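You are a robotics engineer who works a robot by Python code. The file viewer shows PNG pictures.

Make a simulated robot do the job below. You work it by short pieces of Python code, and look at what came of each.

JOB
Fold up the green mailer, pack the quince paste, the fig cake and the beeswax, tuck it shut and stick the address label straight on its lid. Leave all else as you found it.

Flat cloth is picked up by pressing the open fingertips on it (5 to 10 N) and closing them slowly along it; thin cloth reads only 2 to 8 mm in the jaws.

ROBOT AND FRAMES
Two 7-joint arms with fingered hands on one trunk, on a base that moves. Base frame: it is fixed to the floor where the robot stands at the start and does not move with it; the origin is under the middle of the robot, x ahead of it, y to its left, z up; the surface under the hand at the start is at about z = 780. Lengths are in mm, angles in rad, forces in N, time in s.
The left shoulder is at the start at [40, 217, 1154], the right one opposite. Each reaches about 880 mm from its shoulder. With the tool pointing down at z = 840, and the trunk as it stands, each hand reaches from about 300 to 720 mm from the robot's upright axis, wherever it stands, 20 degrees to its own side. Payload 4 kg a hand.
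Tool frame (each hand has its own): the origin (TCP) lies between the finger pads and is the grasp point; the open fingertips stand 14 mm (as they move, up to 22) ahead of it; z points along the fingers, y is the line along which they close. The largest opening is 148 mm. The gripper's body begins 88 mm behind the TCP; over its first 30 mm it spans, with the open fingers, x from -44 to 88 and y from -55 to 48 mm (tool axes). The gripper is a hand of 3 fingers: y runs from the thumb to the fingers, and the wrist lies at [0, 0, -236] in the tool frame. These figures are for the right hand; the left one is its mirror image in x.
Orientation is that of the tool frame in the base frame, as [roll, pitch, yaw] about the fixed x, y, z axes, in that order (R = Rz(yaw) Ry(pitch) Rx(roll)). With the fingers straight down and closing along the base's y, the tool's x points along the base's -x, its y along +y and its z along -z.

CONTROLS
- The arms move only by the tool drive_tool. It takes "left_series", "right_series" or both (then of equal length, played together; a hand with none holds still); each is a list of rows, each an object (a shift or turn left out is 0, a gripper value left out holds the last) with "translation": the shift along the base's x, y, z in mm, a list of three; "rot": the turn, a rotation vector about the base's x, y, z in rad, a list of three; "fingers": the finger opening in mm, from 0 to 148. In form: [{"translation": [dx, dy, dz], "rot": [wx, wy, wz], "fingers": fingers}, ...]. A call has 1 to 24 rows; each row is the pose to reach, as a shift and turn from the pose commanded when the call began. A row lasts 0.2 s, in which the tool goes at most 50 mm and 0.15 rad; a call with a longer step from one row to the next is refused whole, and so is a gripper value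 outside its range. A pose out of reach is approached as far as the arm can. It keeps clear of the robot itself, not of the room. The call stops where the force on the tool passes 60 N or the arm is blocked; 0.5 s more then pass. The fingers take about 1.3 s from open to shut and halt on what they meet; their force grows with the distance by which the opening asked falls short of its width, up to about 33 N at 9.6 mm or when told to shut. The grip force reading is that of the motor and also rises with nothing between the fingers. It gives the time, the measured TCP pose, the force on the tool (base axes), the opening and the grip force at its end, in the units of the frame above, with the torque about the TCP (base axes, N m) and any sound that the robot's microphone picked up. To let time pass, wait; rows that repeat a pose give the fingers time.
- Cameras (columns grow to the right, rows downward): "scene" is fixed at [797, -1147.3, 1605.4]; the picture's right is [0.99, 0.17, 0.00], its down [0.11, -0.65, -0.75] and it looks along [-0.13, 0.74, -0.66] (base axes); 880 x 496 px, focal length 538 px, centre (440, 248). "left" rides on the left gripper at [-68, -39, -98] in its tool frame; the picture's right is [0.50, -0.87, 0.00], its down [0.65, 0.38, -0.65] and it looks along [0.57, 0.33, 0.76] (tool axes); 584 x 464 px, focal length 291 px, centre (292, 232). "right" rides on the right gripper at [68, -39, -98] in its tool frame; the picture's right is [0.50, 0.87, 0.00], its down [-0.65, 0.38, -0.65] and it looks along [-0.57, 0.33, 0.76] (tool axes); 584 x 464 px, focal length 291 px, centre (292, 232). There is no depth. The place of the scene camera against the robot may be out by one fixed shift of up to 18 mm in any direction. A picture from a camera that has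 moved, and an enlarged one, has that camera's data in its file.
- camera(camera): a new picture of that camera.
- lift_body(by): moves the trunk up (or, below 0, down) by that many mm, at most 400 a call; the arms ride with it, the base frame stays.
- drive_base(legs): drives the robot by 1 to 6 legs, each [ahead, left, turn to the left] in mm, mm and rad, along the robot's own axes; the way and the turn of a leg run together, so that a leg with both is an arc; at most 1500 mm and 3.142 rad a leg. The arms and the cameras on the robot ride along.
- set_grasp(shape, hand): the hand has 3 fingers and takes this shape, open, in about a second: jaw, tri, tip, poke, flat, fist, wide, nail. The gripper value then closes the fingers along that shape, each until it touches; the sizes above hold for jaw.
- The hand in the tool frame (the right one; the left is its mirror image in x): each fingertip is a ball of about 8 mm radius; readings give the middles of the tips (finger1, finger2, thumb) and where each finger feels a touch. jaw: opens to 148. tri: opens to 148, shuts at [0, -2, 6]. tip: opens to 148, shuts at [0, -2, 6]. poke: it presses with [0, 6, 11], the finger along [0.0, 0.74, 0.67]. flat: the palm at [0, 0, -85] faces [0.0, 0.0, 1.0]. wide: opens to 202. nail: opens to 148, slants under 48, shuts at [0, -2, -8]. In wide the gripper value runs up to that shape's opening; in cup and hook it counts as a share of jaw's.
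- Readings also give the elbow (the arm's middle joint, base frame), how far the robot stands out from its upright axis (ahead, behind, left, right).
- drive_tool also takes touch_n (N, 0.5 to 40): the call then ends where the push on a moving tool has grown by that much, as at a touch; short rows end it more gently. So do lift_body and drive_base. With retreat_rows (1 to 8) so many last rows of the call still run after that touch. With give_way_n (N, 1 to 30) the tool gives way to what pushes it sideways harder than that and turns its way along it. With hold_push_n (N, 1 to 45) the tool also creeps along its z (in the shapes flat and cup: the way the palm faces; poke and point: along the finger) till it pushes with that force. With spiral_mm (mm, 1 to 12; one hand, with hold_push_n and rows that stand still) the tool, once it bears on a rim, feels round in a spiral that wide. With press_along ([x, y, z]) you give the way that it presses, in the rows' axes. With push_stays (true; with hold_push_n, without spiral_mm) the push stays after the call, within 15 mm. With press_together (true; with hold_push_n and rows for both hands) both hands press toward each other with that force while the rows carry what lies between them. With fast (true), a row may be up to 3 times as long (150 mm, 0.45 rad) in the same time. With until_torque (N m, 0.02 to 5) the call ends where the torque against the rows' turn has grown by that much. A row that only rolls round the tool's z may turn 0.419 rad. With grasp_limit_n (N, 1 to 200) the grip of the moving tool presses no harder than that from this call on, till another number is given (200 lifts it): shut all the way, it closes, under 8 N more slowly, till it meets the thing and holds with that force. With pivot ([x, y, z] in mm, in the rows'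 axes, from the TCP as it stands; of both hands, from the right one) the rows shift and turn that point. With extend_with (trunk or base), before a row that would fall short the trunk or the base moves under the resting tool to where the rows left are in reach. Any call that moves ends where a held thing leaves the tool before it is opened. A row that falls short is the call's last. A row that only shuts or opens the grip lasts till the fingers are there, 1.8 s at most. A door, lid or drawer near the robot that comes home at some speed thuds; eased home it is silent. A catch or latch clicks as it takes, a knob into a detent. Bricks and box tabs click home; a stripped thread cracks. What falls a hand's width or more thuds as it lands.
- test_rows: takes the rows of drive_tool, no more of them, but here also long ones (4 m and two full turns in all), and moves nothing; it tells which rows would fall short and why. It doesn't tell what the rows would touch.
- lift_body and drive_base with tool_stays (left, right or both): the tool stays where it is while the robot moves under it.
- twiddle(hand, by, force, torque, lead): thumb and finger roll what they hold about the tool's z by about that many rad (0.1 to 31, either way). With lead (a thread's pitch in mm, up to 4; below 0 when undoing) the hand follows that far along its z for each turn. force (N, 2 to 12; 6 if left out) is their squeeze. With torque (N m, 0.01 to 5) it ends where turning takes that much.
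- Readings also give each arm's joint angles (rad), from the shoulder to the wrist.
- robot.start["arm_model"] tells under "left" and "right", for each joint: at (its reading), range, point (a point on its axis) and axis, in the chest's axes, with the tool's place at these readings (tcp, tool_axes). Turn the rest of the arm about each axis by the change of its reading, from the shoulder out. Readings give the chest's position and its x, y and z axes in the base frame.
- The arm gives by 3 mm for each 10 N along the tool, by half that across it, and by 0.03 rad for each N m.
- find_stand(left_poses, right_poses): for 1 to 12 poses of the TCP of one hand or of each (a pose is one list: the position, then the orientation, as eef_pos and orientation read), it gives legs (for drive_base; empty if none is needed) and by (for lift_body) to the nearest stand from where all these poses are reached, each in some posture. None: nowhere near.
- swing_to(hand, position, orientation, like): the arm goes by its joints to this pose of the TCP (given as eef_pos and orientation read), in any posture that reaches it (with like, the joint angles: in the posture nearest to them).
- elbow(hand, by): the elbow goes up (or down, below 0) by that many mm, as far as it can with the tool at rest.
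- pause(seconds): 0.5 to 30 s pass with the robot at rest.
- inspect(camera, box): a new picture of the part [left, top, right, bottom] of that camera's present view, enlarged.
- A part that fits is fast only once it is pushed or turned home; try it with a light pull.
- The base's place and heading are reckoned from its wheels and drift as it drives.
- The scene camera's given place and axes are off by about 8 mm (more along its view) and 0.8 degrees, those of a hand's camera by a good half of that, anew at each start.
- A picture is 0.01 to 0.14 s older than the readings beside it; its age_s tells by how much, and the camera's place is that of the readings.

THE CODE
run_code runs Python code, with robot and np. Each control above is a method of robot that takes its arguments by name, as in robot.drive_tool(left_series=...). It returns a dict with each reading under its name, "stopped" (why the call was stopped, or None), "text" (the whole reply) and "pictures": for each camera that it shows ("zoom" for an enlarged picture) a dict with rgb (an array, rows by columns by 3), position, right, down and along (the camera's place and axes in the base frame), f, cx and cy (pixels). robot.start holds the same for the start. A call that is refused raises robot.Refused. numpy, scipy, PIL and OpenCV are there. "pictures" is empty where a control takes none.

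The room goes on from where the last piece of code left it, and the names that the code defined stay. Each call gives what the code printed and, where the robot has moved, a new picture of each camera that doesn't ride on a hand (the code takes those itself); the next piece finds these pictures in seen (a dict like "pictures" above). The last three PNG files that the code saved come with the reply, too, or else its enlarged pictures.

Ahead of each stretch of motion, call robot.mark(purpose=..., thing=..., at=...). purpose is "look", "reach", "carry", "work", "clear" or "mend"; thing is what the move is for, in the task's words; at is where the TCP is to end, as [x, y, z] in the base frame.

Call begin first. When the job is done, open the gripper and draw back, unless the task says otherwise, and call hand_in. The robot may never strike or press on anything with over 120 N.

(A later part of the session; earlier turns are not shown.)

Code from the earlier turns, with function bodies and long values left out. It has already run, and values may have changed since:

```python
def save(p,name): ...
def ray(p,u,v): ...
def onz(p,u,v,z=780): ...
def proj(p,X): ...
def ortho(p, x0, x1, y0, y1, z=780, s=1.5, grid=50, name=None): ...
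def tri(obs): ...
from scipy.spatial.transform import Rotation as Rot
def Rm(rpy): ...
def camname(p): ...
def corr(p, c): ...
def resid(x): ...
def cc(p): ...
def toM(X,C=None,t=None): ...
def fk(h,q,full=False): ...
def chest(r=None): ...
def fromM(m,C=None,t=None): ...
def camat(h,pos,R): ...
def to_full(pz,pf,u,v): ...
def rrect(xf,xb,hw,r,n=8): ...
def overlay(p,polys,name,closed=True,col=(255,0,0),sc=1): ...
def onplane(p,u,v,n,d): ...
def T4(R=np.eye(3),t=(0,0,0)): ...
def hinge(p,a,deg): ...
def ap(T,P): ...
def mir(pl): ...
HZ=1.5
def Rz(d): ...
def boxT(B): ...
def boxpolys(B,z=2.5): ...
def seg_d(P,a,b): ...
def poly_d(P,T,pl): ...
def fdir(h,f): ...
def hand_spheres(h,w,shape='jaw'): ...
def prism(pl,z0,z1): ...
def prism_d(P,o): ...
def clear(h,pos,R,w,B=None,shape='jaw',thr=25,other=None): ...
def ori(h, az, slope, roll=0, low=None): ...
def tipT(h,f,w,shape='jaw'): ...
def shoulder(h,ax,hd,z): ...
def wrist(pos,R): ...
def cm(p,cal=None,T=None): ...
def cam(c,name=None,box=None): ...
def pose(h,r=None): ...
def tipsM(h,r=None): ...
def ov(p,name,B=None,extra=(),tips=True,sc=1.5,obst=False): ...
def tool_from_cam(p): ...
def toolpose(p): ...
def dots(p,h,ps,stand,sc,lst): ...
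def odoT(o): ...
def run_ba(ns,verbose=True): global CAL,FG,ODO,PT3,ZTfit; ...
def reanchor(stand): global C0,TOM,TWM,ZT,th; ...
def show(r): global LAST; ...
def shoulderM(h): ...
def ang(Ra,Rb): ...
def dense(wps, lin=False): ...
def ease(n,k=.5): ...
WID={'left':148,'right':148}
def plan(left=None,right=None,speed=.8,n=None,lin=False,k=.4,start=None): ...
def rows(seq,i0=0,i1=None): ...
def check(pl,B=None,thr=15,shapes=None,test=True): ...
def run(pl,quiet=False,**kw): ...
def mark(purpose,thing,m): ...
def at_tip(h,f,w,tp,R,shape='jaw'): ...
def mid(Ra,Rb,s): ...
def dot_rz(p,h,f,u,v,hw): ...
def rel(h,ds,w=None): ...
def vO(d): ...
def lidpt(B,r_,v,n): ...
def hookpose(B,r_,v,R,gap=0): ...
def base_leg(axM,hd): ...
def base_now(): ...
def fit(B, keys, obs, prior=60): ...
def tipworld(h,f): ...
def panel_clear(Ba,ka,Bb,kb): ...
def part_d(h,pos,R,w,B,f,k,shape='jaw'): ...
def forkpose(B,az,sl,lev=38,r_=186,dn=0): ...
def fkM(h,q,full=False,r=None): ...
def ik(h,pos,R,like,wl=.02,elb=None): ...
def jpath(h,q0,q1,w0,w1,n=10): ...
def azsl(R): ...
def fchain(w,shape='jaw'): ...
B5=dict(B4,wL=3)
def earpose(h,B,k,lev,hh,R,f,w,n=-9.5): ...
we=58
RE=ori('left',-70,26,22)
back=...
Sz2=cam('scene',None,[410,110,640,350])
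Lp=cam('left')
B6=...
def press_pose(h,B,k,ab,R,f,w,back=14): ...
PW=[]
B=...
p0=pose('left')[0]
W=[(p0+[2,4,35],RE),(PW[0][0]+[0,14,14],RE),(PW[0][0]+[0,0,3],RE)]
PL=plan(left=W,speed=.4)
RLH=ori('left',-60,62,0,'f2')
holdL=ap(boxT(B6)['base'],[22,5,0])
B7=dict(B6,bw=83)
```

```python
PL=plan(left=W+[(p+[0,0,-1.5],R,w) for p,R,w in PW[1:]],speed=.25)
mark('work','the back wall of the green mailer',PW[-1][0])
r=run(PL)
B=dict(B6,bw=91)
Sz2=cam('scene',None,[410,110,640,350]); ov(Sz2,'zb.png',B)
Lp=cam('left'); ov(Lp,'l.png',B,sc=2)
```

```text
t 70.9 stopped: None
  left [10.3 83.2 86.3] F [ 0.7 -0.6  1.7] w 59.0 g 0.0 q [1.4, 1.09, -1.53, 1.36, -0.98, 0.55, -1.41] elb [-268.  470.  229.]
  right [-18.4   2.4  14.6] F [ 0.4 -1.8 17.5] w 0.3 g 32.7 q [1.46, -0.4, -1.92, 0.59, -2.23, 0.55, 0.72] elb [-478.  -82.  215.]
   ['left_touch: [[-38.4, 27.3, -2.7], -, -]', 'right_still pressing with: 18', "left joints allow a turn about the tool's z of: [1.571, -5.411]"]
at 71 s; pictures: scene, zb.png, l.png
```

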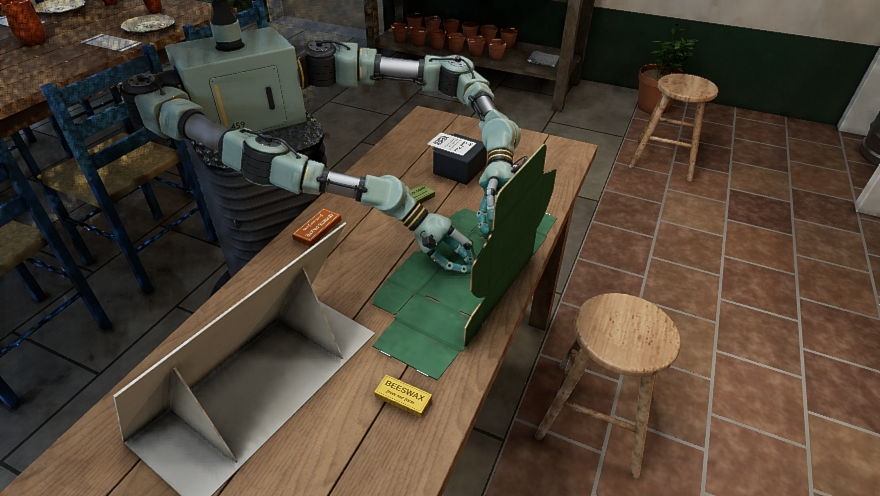

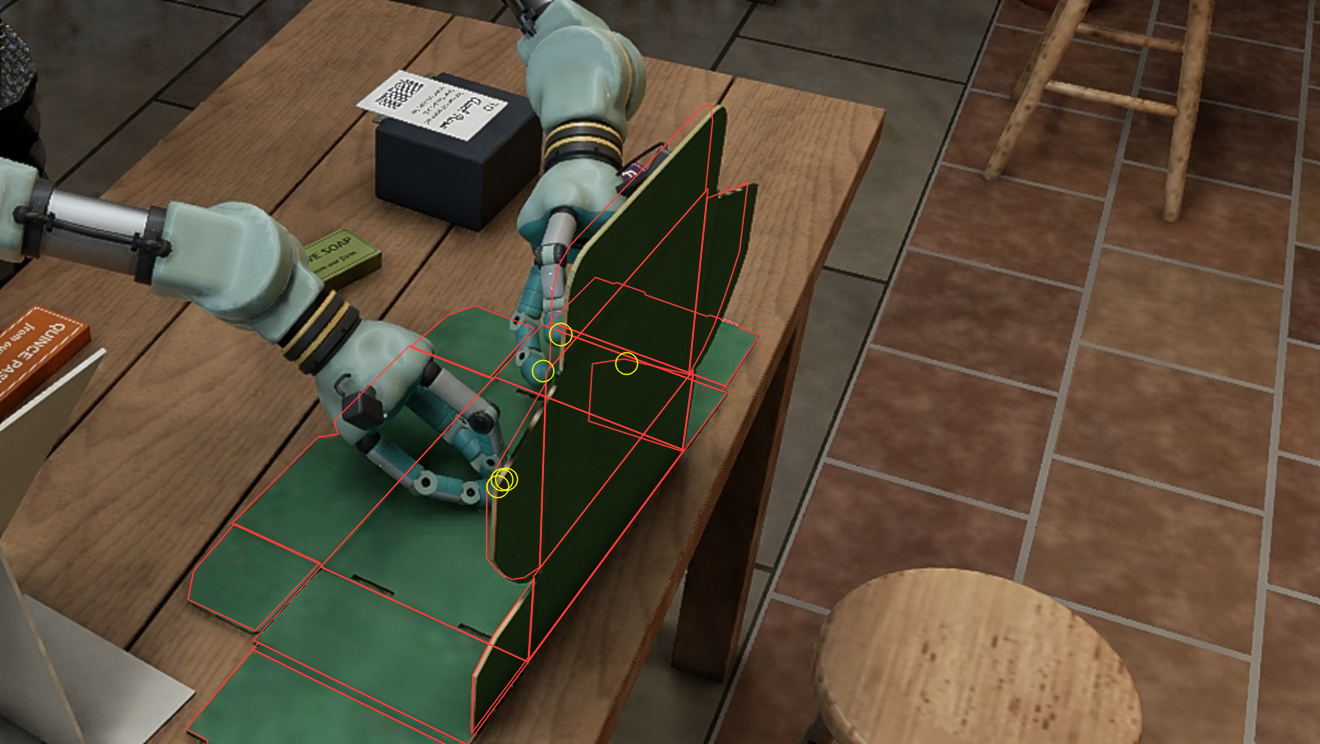

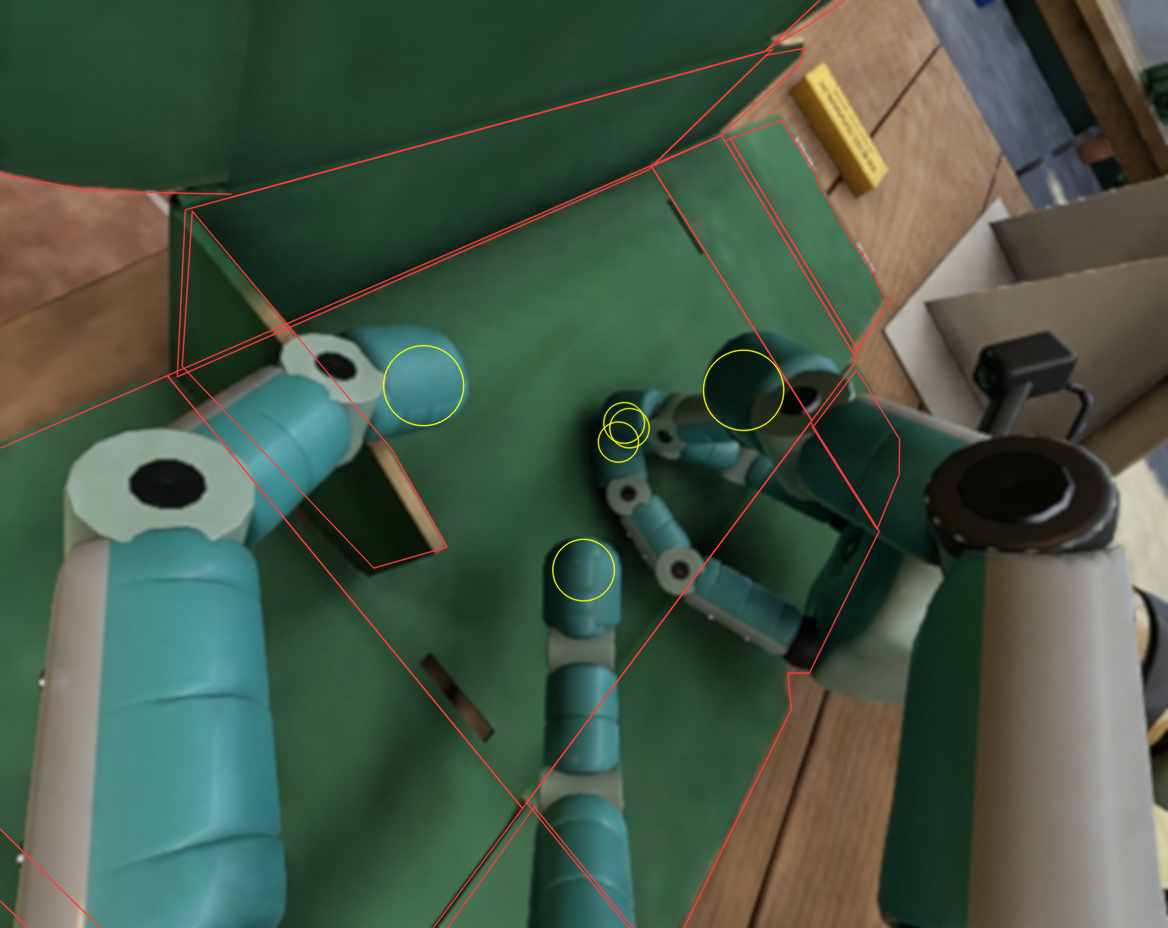

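```python
B7=dict(B6,bw=84,eBL=92)
pl_,Rl_=pose('left'); pr_,Rr_=pose('right')
RN=ori('right',-7,55,0,'f2')
edge=ap(boxT(B7)['base'],[-160,-50,0]); print(edge)
WL=[(pl_+[1,4,4],RE,we),(pl_+[2,-8,30],mid(RE,RLH,.25),45),((15,25,95),mid(RE,RLH,.75),10),(holdL+[0,0,27],RLH,0)]
WR=[(pr_+[-25,-5,25],Rr_,0),((-130,-25,85),mid(Rr_,RN,.6),0),(edge+[-10,0,95],RN,0)]
PL=plan(left=WL,right=WR,speed=.65); check(PL,B7,thr=25)
```

```text
[-166.3  -36.9    0. ]
rows 12
left reach max 611 [((-5, 0), ('f1', 'eBL')), ((6, 12), ('f2tip', 'base')), ((9, 12), ('f2tip', 'table')), ((12, 12), ('f1tip', 'base')), ((12, 12), ('thtip', 'base')), ((15, 12), ('f1tip', 'table')), ((15, 12), ('thtip', 'table'))]
right reach max 637 [((-4, 0), ('f1tip', 'base')), ((-4, 0), ('f2tip', 'base')), ((-1, 0), ('f1tip', 'table')), ((-1, 0), ('f2tip', 'table')), ((6, 0), ('thtip', 'base')), ((9, 0), ('thtip', 'table')), ((12, 0), ('f2', 'fw')), ((18, 0), ('f1', 'fw'))]
every row is in reach
at 71 s; pictures: scene
```

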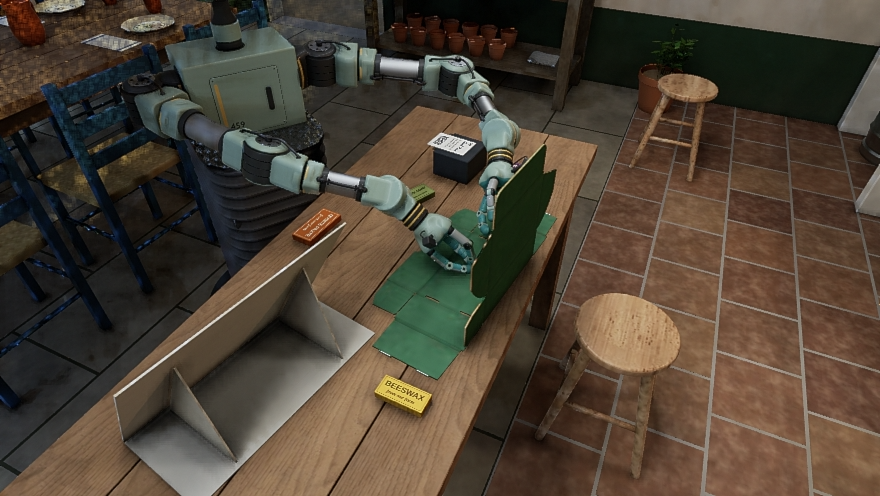

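```python
mark('reach','the front wall of the green mailer',edge+[-10,0,95])
r=run(PL)
r=robot.drive_tool(left_series=rel('left',[(0,0,-3),(0,0,-6),(0,0,-7),(0,0,-7),(0,0,-7)]),hold_push_n=22,press_along=[0,0,-1],push_stays=True); show(r); print(tipsM('left'))
r=robot.set_grasp(shape='nail',hand='right'); WID['right']=148; show(r); print(r['right_fingertips'])
p,R=pose('right')
PL=plan(right=[(edge+[-8,0,62],RN,36)],n=6)
r=run(PL); print(r['right_fingertips'],tipsM('right'))
Sz2=cam('scene',None,[370,220,490,300]); ov(Sz2,'zb.png',B7)
Rp=cam('right'); ov(Rp,'r.png',B7,sc=2); Rq=cam('right','za.png',[190,130,410,330])
```

```text
t 74.5 stopped: None
  left [23.9 -4.6 25.4] F [ 0.7  0.8 -0.2] w 0.0 g 33.0 q [1.66, 0.57, -1.94, 0.89, -1.48, 1.03, -1.55] elb [-237.  283.  285.]
  right [-178.4  -34.3   85. ] F [-1.  -1.3 -0.1] w 0.3 g 33.1 q [2.01, -0.14, -2.14, 1.46, -1.91, 0.88, 0.02] elb [-520. -166.  404.]
   ["left joints allow a turn about the tool's z of: [1.396, -4.712]", "right joints allow a turn about the tool's z of: [3.665, -2.967]"]
t 75.6 stopped: None
  left [23.8 -5.2 18. ] F [-3.2  4.4 22. ] w 0.0 g 33.1 q [1.63, 0.56, -1.93, 0.88, -1.48, 1.01, -1.55] elb [-234.  285.  277.]
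  right [-178.7  -33.3   86.7] F [ 0.9 -0.5  0.4] w 0.3 g 33.1 q [2.0, -0.14, -2.14, 1.45, -1.91, 0.88, 0.01] elb [-517. -164.  403.]
   ['left_mean force: [-1.54, 4.6, 21.28]', 'left_still pressing with: 22', 'right_mean force: [0.25, -0.19, 0.14]', "left joints allow a turn about the tool's z of: [1.396, -4.538]"]
{'f1': array([31.2, -8.9, 15. ]), 'f2': array([22.8, -3.8, 11.3]), 'th': array([ 22.1, -11.8,  14.9])}
t 76.5 stopped: None
  left [23.8 -5.2 17.9] F [-3.9  5.1 21.9] w 0.0 g 32.4 q [1.63, 0.56, -1.93, 0.87, -1.47, 1.01, -1.56] elb [-237.  283.  277.]
  right [-178.7  -33.4   86.6] F [ 0.1 -0.3 -0.5] w 138.8 g 0.1 q [2.0, -0.14, -2.14, 1.45, -1.91, 0.88, 0.01] elb [-517. -164.  403.]
   ['left_still pressing with: 22']
[[67.3, 39.4, 8.3], [-66.7, 39.1, 8.3], [0.4, -78.2, 6.9]]
t 79.3 stopped: None
  left [23.8 -5.3 17.9] F [-4.   6.  22.2] w 0.0 g 33.9 q [1.63, 0.56, -1.93, 0.87, -1.48, 1.01, -1.56] elb [-237.  283.  277.]
  right [-172.8  -38.7   62.3] F [ 1.  -0.3 -0.1] w 33.6 g 0.1 q [1.95, -0.15, -2.17, 1.42, -1.95, 0.85, 0.03] elb [-510. -164.  385.]
   ['left_still pressing with: 22', "right joints allow a turn about the tool's z of: [3.665, -2.967]"]
[[17.6, 9.8, -10.3], [-18.6, 11.1, -9.7], [-0.5, -22.3, -10.2]] {'f1': array([-172.3,  -56.2,   76.6]), 'f2': array([-195.9,  -36.2,   57.8]), 'th': array([-167.5,  -19.6,   76.8])}
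at 79 s; pictures: scene, zb.png, r.png, za.png
```

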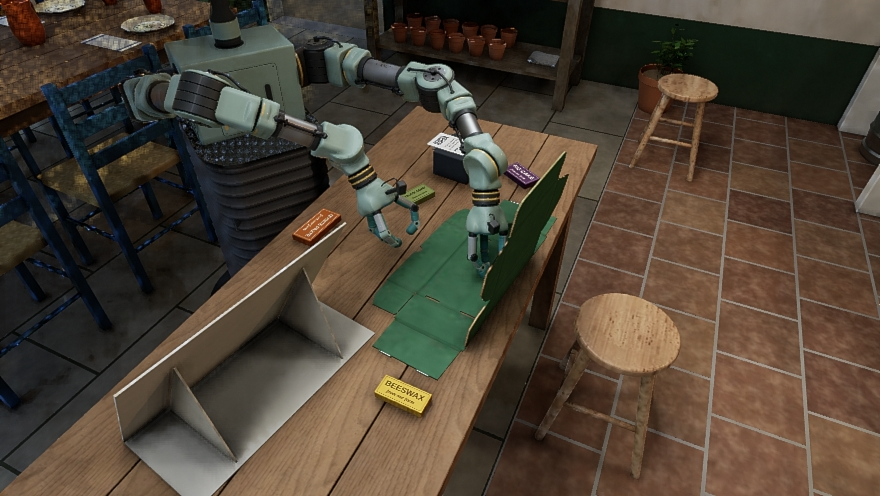

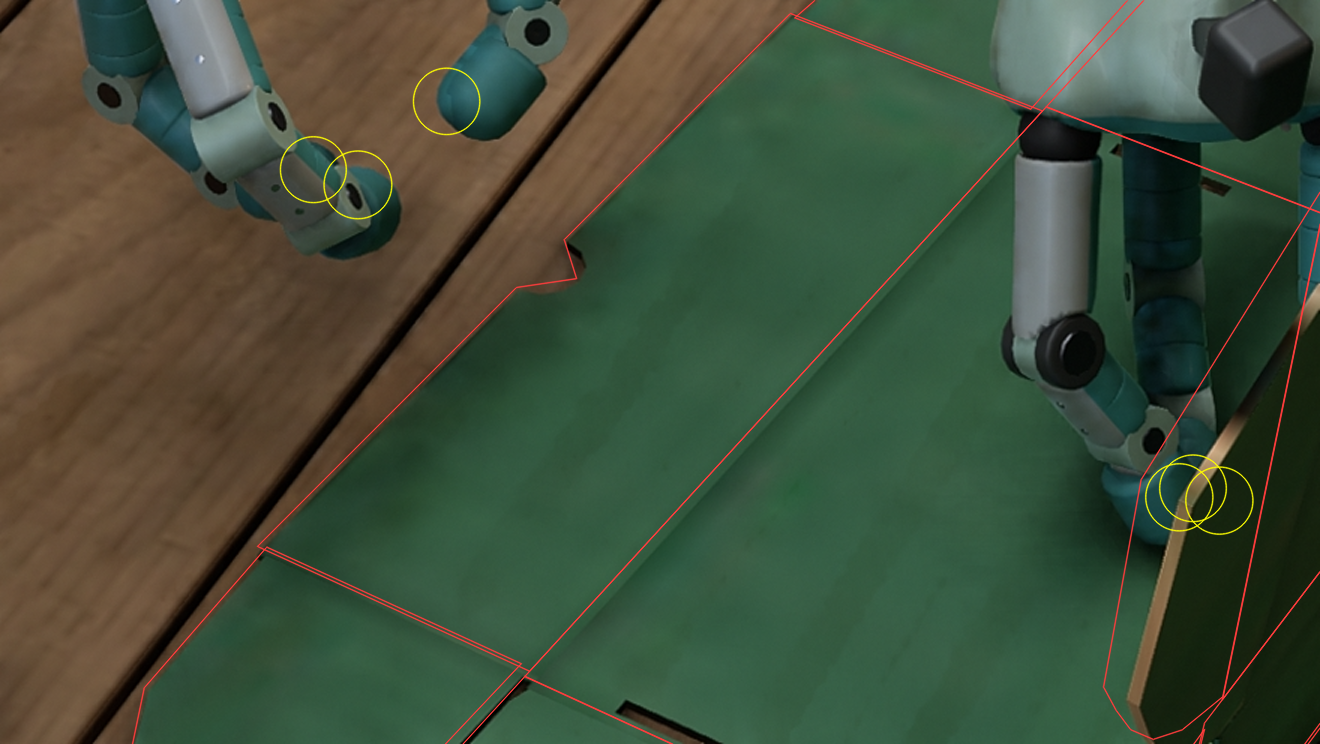

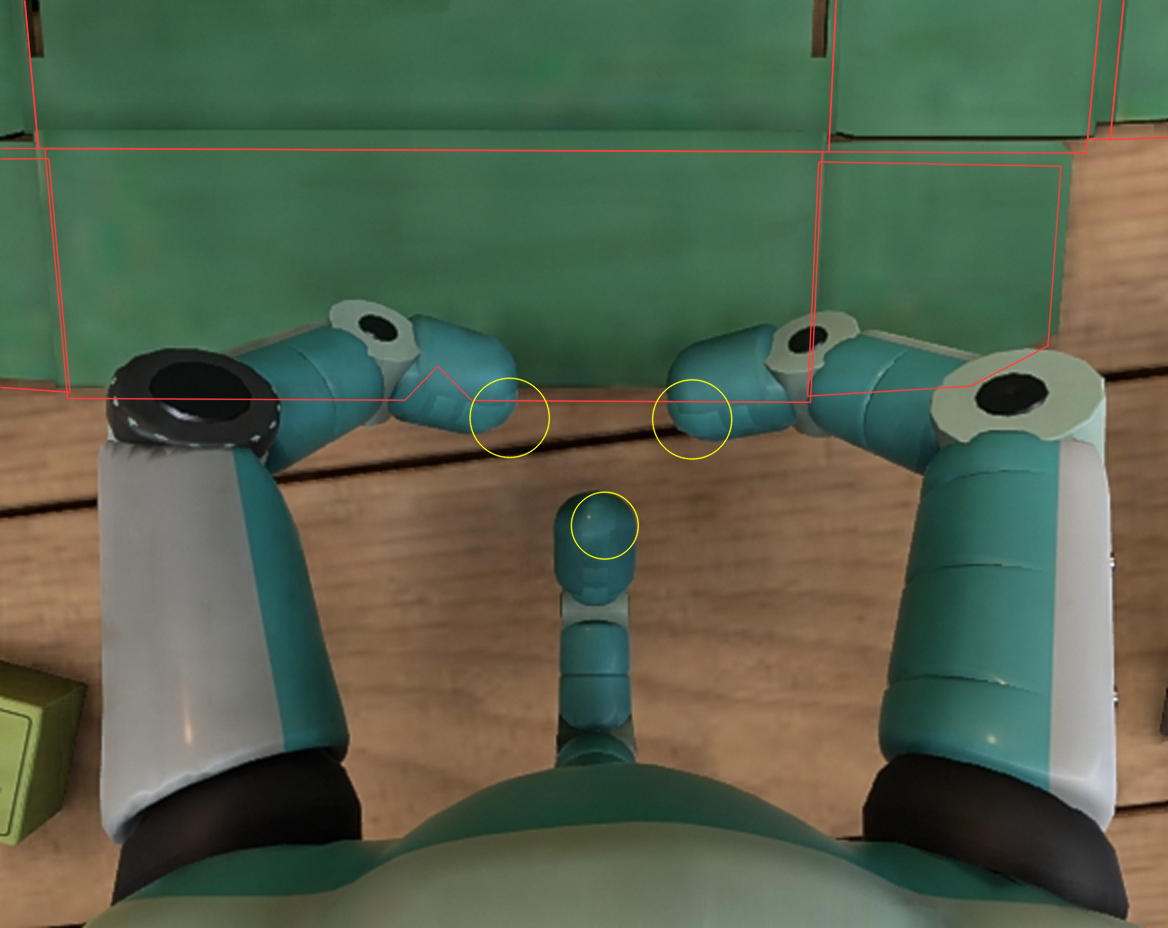

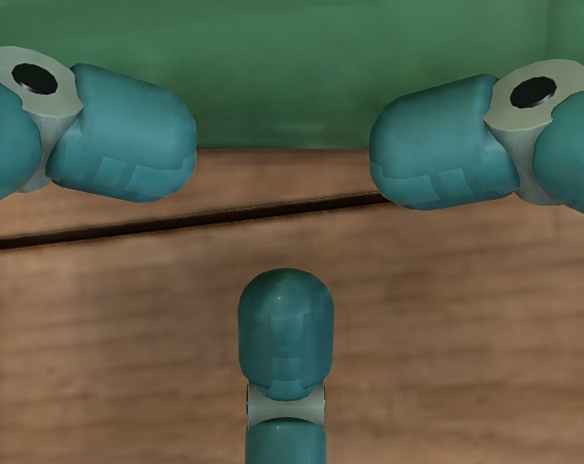

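```python
J=[dot_rz(Rp,'right',f,u/2,v/2,8.7) for f,u,v in (('th',200,392),('th',377,327),('f1',1011,394),('f1',807,339))]; print(J)
r=robot.pause(seconds=.5); LAST=r; print(r['right_fingertips'])
Sz3=cam('scene',None,[365,195,435,255]); ov(Sz3,'zb.png',None)
q=cm(Rp); print('edge by hand cam',[onz(q,u/2,v/2,2.7) for u,v in ((580,386),(20,379))], 'model',ap(boxT(B7)['base'],[[-160,-50,0],[-160,130,0]]))
print('slots',[ap(np.linalg.inv(boxT(B7)['base']),onz(q,u/2,v/2,2.7)) for u,v in ((819,57),(37,57),(835,135),(1072,146))])
```

```text
[array([ 62.8, -44.2]), array([ 48.6, -14. ]), array([ 63.3, -45. ]), array([ 46.4, -16.1])]
[[22.7, 13.0, -8.7], [-22.2, 13.1, -9.0], [-0.2, -25.9, -7.6]]
edge by hand cam [array([-161.2,  -34.1,    2.7]), array([-136.7,  147.6,    2.7])] model [[-166.3  -36.9    0. ]
 [-143.5  141.7    0. ]]
slots [array([ -54.5, -119.7,    2.7]), array([-55.4, 121.5,   2.7]), array([ -77.2, -125.8,    2.7]), array([ -80.2, -199.9,    2.7])]
at 80 s; pictures: scene, zb.png
```

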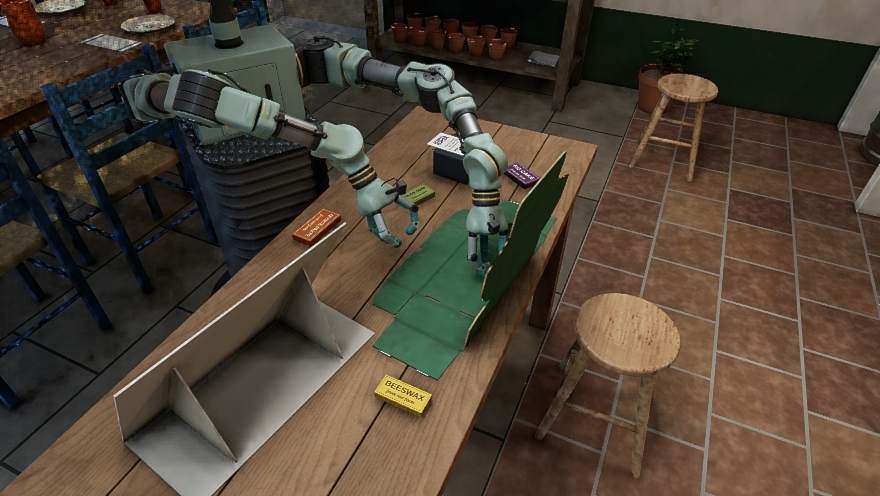

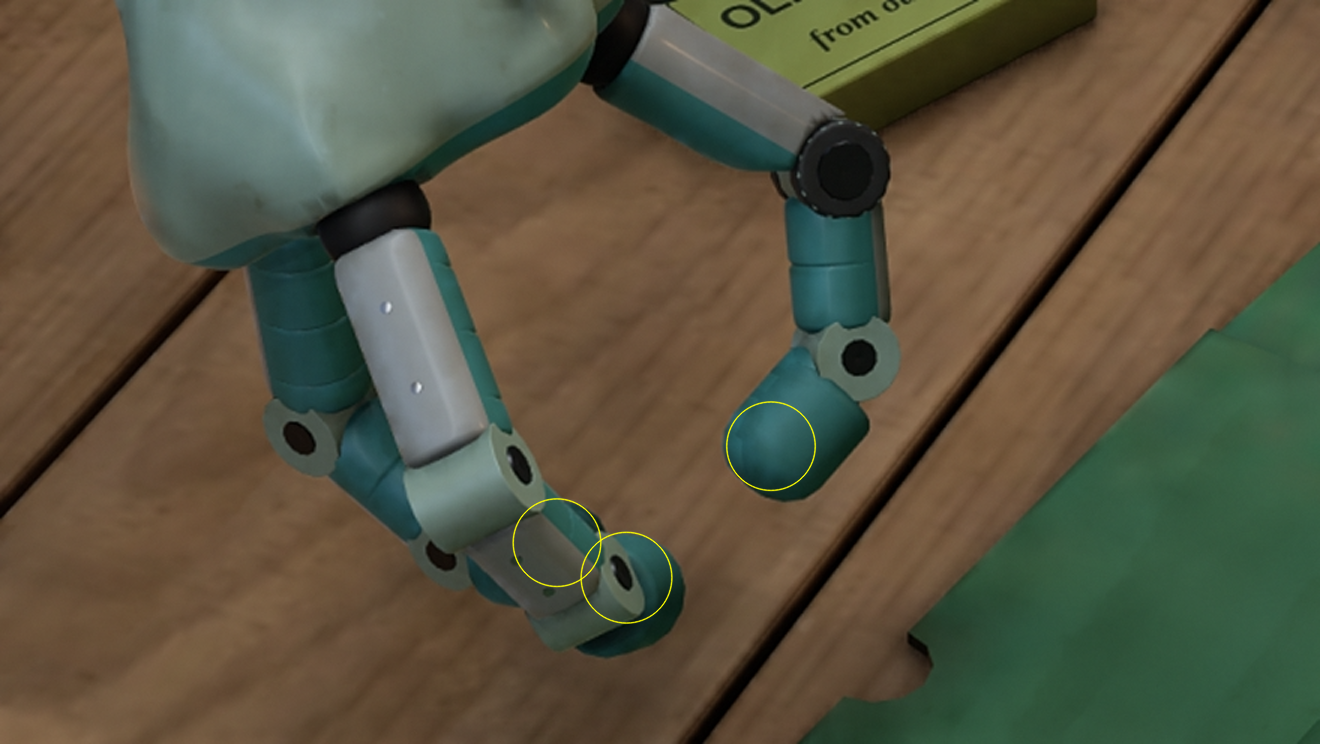

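```python
B7.update(u=B7['u']+2,v=B7['v'])
Tb=boxT(B7)['base']; edge=ap(Tb,[-160,-62,0]); eu=Tb[:3,0]; print(edge)
RN=ori('right',-7,72,0,'f2')
tp=edge-eu*24+[0,0,26]
pos=tp-RN@(fdir('right','f2')*39+[0,0,-4])
PL=plan(right=[(pos,RN,62)],n=6); check(PL,None)
mark('reach','the front wall of the green mailer',pos)
r=run(PL); r=robot.pause(seconds=.5); LAST=r; print(r['right_fingertips'],r['right_width'],tipsM('right'))
Sz3=cam('scene',None,[365,215,445,285]); ov(Sz3,'zb.png',B7)
Rp=cam('right'); ov(Rp,'r.png',B7,sc=2)
```

```text
[-165.8  -48.8    0. ]
rows 6
right reach max 616 [((7, 6), ('f2tip', 'table'))]
every row is in reach
t 81.4 stopped: None
  left [23.9 -5.3 17.9] F [-4.   4.8 23. ] w 0.0 g 32.9 q [1.63, 0.56, -1.93, 0.88, -1.48, 1.01, -1.55] elb [-233.  282.  275.]
  right [-152.  -50.   33.] F [-0.5 -0.4  0.4] w 60.3 g 0.2 q [1.77, -0.29, -2.11, 0.84, -1.51, 1.2, -0.78] elb [-482. -122.  323.]
   ['left_still pressing with: 22', "right joints allow a turn about the tool's z of: [3.84, -2.094]"]
[[34.7, 20.1, -0.7], [-34.4, 18.9, 0.5], [0.1, -38.9, 1.3]] 61.7 {'f1': array([-137.5,  -86.8,   40.1]), 'f2': array([-188.8,  -44.8,   20.5]), 'th': array([-129.1,  -18.9,   37.8])}
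at 82 s; pictures: scene, zb.png, r.png
```

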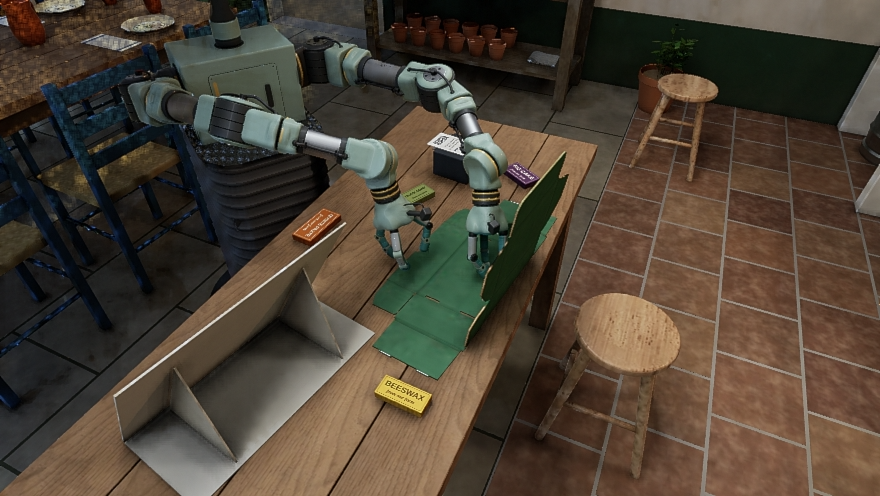

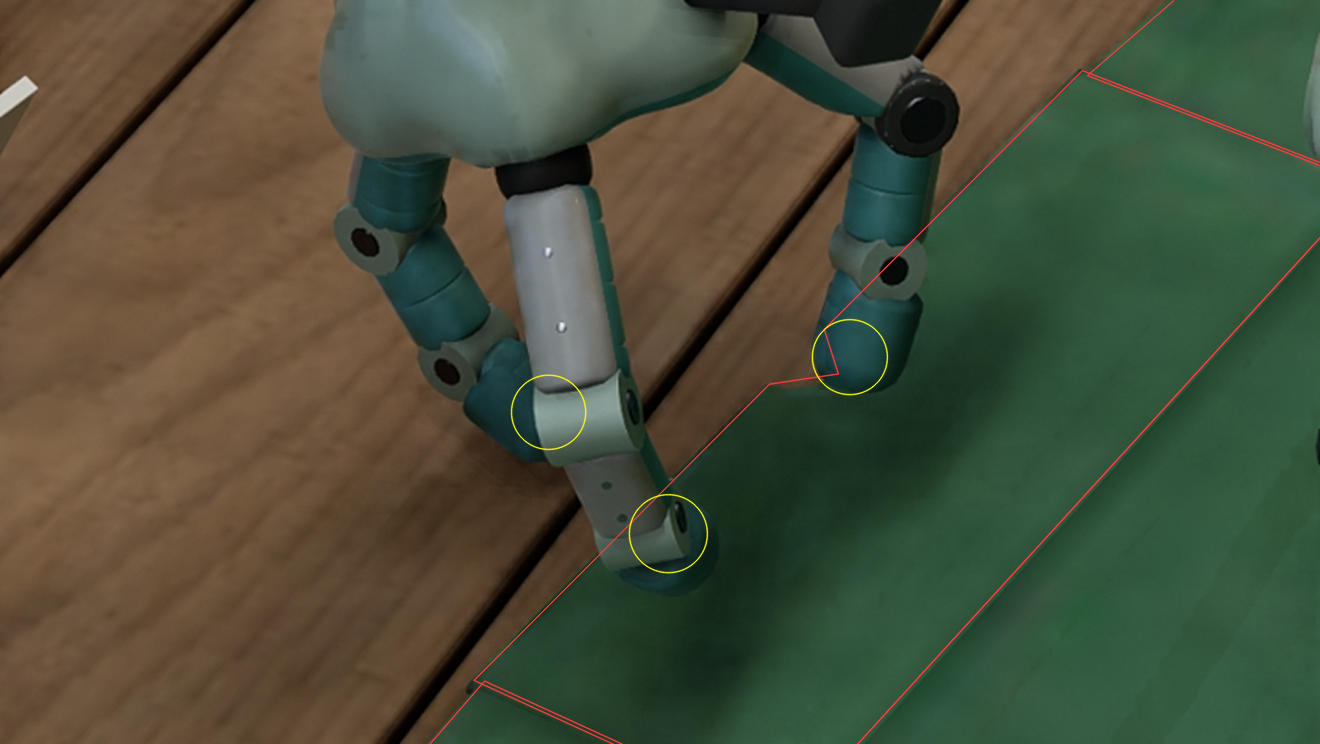

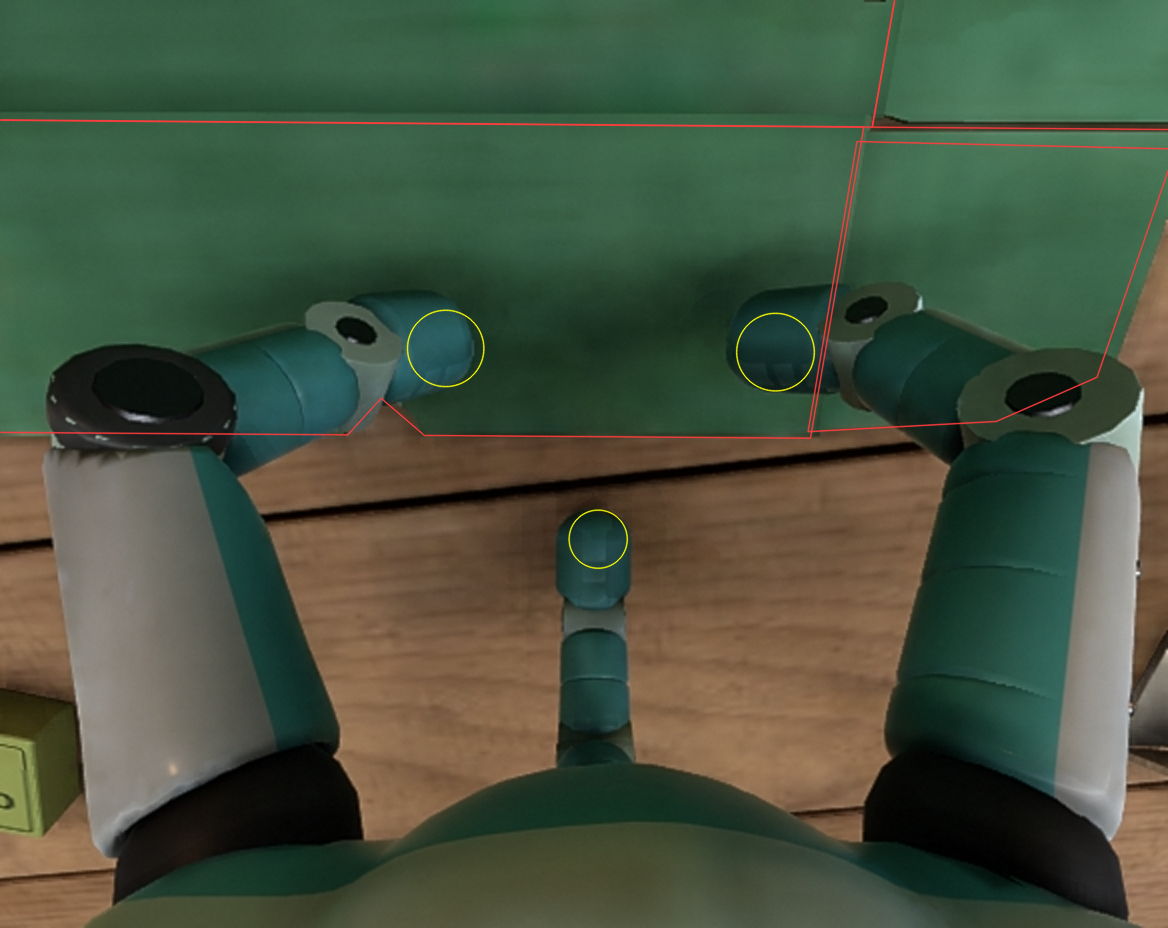

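```python
mark('work','the front wall of the green mailer',pos+eu*20+[0,0,-12])
r=robot.drive_tool(right_series=rel('right',[(0,0,-4*i) for i in range(1,6)]),touch_n=2); show(r); print(tipsM('right')['f2'])
d=(edge-tipsM('right')['f2'])@eu; print('to edge',d)
r=robot.drive_tool(right_series=rel('right',[(0,0,0)]*2+[eu*(d-3)*s for s in np.arange(1,8)/7]),hold_push_n=3,press_along=[0,0,-1],touch_n=9); show(r); print(tipsM('right')['f2'],(edge-tipsM('right')['f2'])@eu)
Sz3=cam('scene',None,[365,215,455,320]); ov(Sz3,'zb.png',B7)
Rp=cam('right',None,[200,170,400,320]); ov(Rp,'r.png',B7,sc=2)
```

```text
t 83.4 stopped: stopped in row 5 (right hand): the force on the tool changed by as much as was asked; the commanded pose now lies on the row's line, as far along as the tool got
  left [23.9 -5.3 17.9] F [-3.8  5.2 21.9] w 0.0 g 33.2 q [1.64, 0.56, -1.93, 0.88, -1.48, 1.02, -1.55] elb [-234.  284.  275.]
  right [-150.4  -49.8   21.4] F [-0.3 -0.5 -0.4] w 62.1 g 0.0 q [1.76, -0.29, -2.13, 0.84, -1.51, 1.18, -0.77] elb [-482. -122.  314.]
   ['left_still pressing with: 22', "right joints allow a turn about the tool's z of: [3.84, -2.094]", "stopped in row 5 (right hand): the force on the tool changed by as much as was asked; the commanded pose now lies on the row's line, as far along as the tool got"]
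[-187.2  -44.5    8.8]
to edge 21.77929019088463
t 85.6 stopped: None
  left [23.9 -5.4 17.8] F [-2.5  4.4 22.3] w 0.0 g 33.2 q [1.64, 0.56, -1.93, 0.88, -1.48, 1.02, -1.56] elb [-234.  284.  275.]
  right [-134.2  -52.8   21.2] F [-1.6  0.4  4.6] w 62.1 g 0.0 q [1.7, -0.36, -2.13, 0.61, -1.49, 1.25, -0.93] elb [-476.  -98.  295.]
   ['left_still pressing with: 22', 'right_touch: [-, [-34.8, 17.0, 9.3], -]', "right joints allow a turn about the tool's z of: [3.84, -2.094]"]
[-171.   -48.4    9.2] 5.223182140483656
at 86 s; pictures: scene, zb.png, r.png
```

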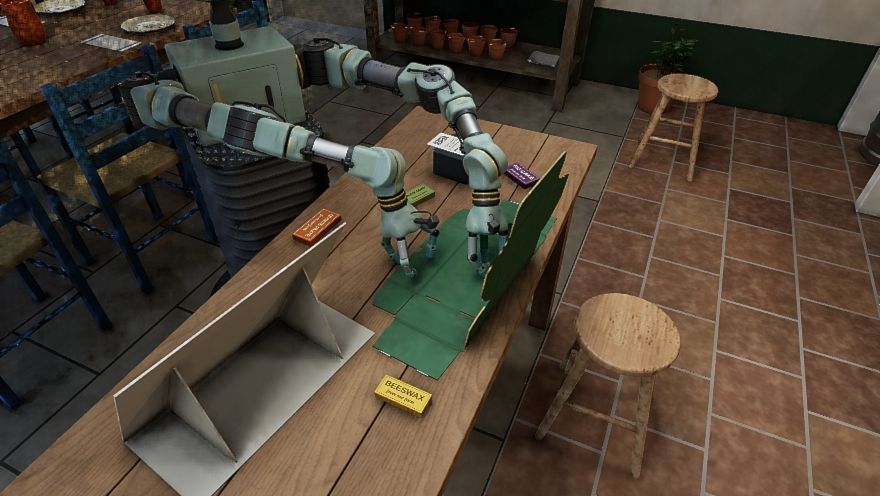

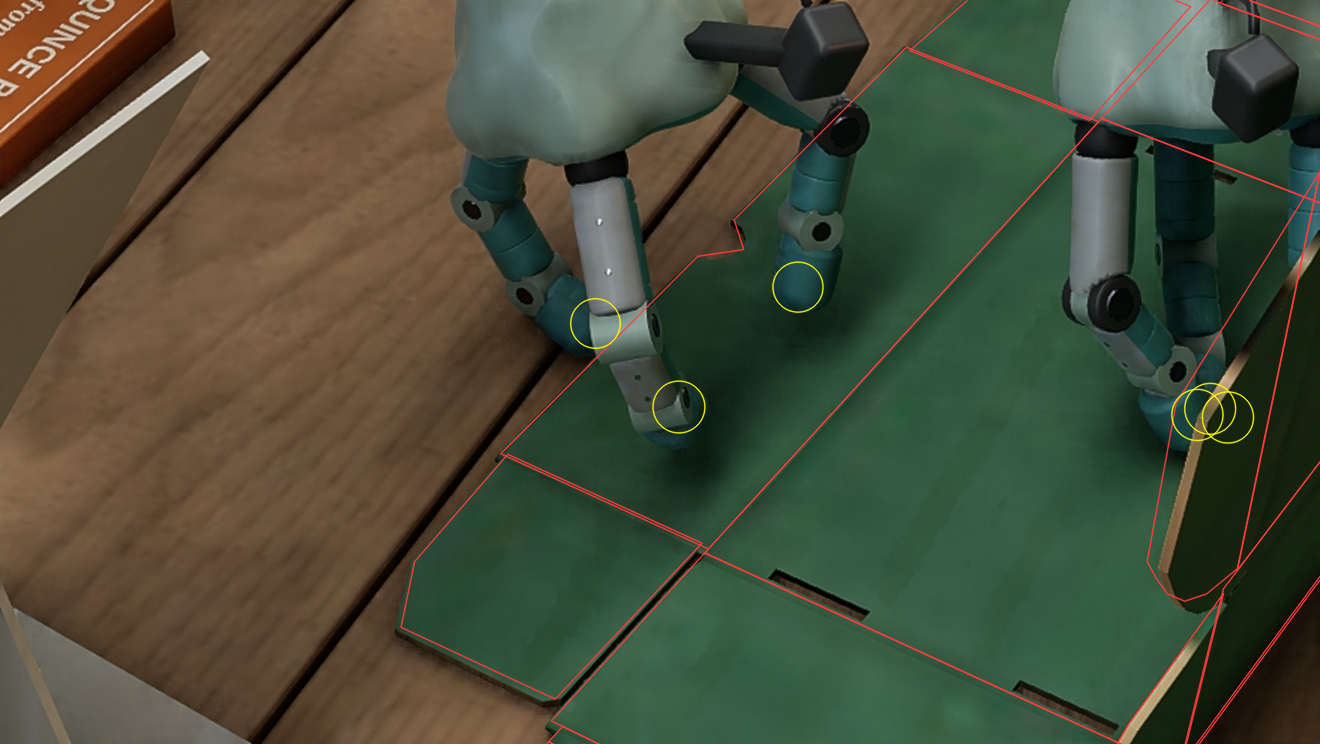

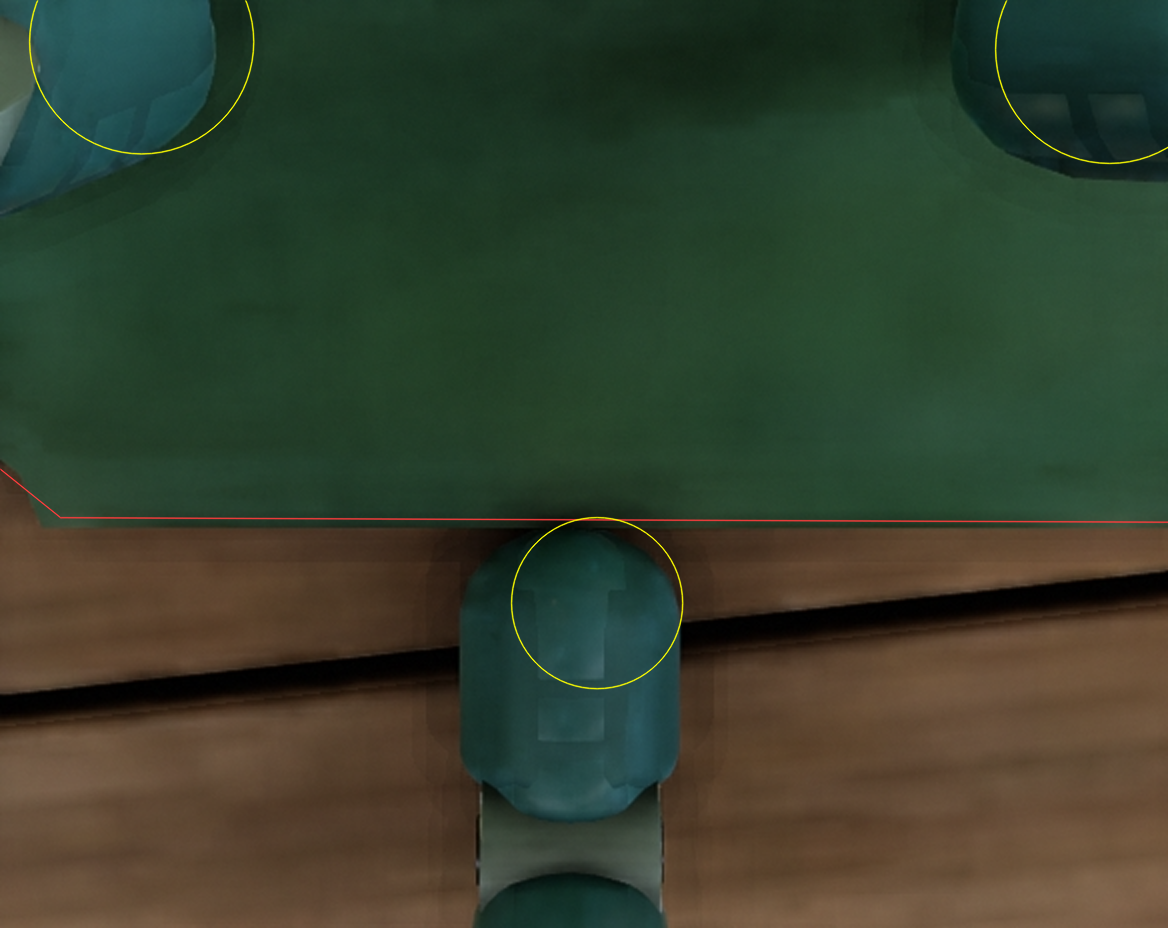

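```python
r=robot.drive_tool(right_series=rel('right',[eu*s for s in (1.5,3,4.5,6,6,6)]),hold_push_n=3,press_along=[0,0,-1],touch_n=8); show(r); print(tipsM('right')['f2'],(edge-tipsM('right')['f2'])@eu,r['right_fingertips'])
Sz3=cam('scene',None,[365,215,455,320]); ov(Sz3,'zb.png',B7)
Rp=cam('right',None,[200,170,400,320]); ov(Rp,'r.png',B7,sc=2)
```

```text
t 87.4 stopped: None
  left [23.8 -5.4 17.9] F [-1.9  3.8 21.3] w 0.0 g 33.0 q [1.64, 0.56, -1.93, 0.87, -1.47, 1.02, -1.56] elb [-235.  281.  273.]
  right [-131.1  -51.9   22.7] F [-7.   0.7  5.7] w 62.7 g 0.0 q [1.68, -0.4, -2.13, 0.52, -1.48, 1.29, -1.0] elb [-470.  -85.  285.]
   ['left_mean force: [-0.99, 4.55, 21.14]', 'left_still pressing with: 22', 'right_mean force: [-5.61, 2.01, 4.63]', 'right_touch: [-, [-33.7, 20.5, 7.7], -]', "right joints allow a turn about the tool's z of: [4.014, -1.92]"]
[-170.6  -47.4    8.8] 4.989143179768643 [[34.7, 20.1, -0.7], [-36.3, 21.3, 1.4], [0.1, -38.9, 1.3]]
at 87 s; pictures: scene, zb.png, r.png
```

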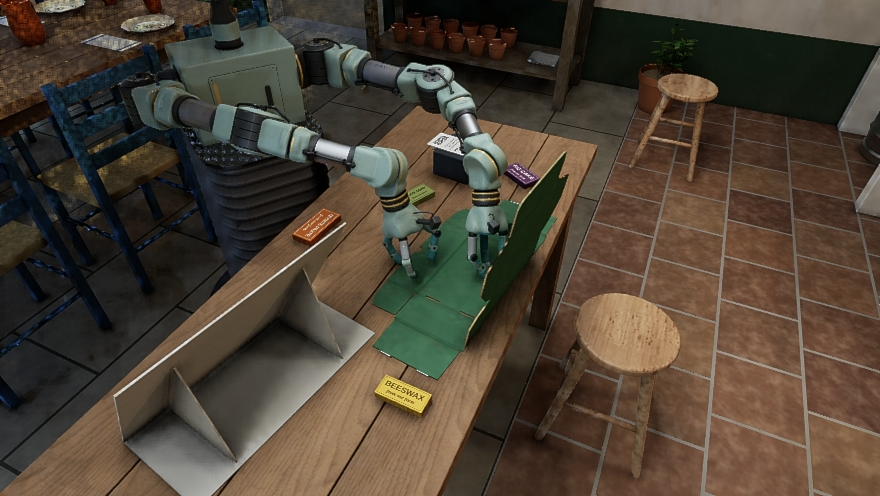

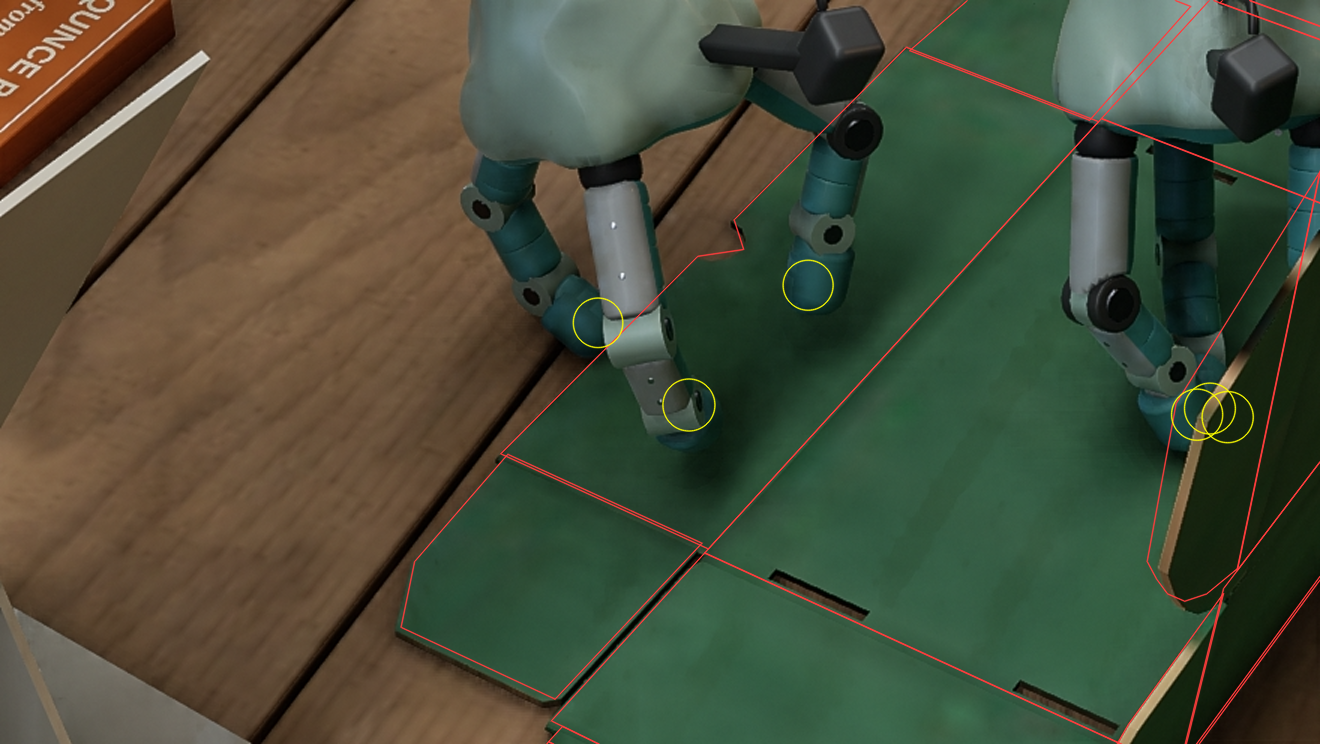

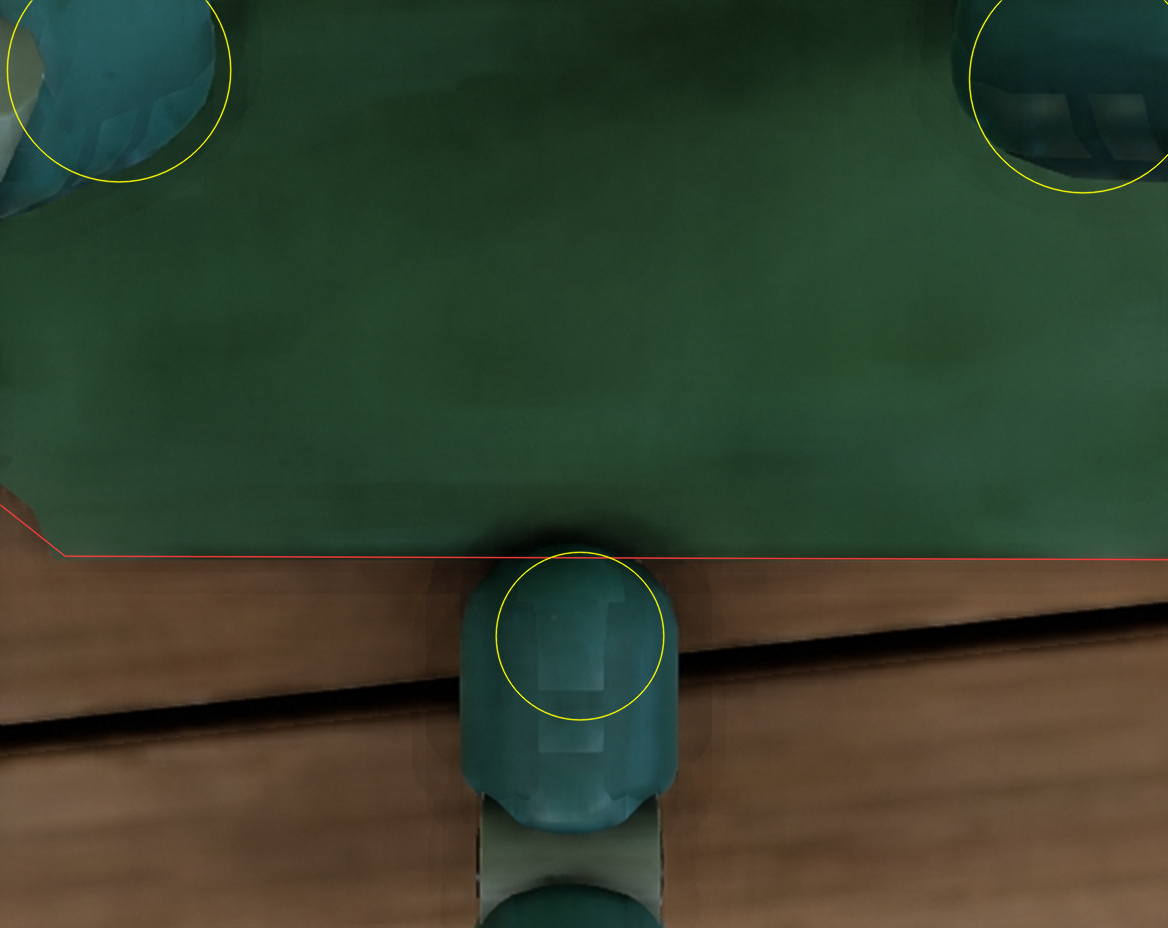

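```python
p,R=pose('right'); tp0=tipsM('right')['f2']; tl=np.array(LAST['right_fingertips'][1])
hp=ap(Tb,[-82,-62,HZ]); ev=Tb[:3,1]
def arc(a,dr=0):
    Ra=Rot.from_rotvec(ev*np.radians(a)).as_matrix(); d=Ra@(tp0-hp); return hp+d*(1+dr/np.linalg.norm(d))
W=[]
for a,sl in ((5,70),(10,67),(16,63)):
    Rx=Rot.from_rotvec(-ev*np.radians(72-sl)).as_matrix()@R; W.append((arc(a)-Rx@tl,Rx))
PL=plan(right=W,n=7,k=.3); check(PL,None)
r=run(PL); print(tipsM('right')['f2'],r['right_fingertips'])
B=dict(B7,fw=16)
Sz3=cam('scene',None,[365,215,455,320]); ov(Sz3,'zb.png',B)
Rp=cam('right',None,[200,170,400,320]); ov(Rp,'r.png',B,sc=2)
```

```text
rows 7
right reach max 640 [((-4, 0), ('f2tip', 'table')), ((14, 0), ('f1tip', 'table')), ((14, 0), ('thtip', 'table'))]
every row is in reach
t 89.5 stopped: None
  left [26.6 -5.2 17.5] F [-0.8  2.8 22. ] w 0.0 g 32.8 q [1.62, 0.56, -1.92, 0.87, -1.48, 1.0, -1.55] elb [-236.  282.  281.]
  right [-124.8  -53.8   50.8] F [-0.2  0.6 -0.3] w 61.7 g 0.2 q [1.76, -0.26, -2.05, 0.9, -1.69, 1.07, -0.61] elb [-486. -134.  326.]
   ['left_still pressing with: 22', "right joints allow a turn about the tool's z of: [3.665, -2.269]"]
[-158.7  -50.1   33.7] [[34.7, 20.1, -0.7], [-32.9, 19.4, -0.1], [0.1, -38.9, 1.3]]
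at 89 s; pictures: scene, zb.png, r.png
```

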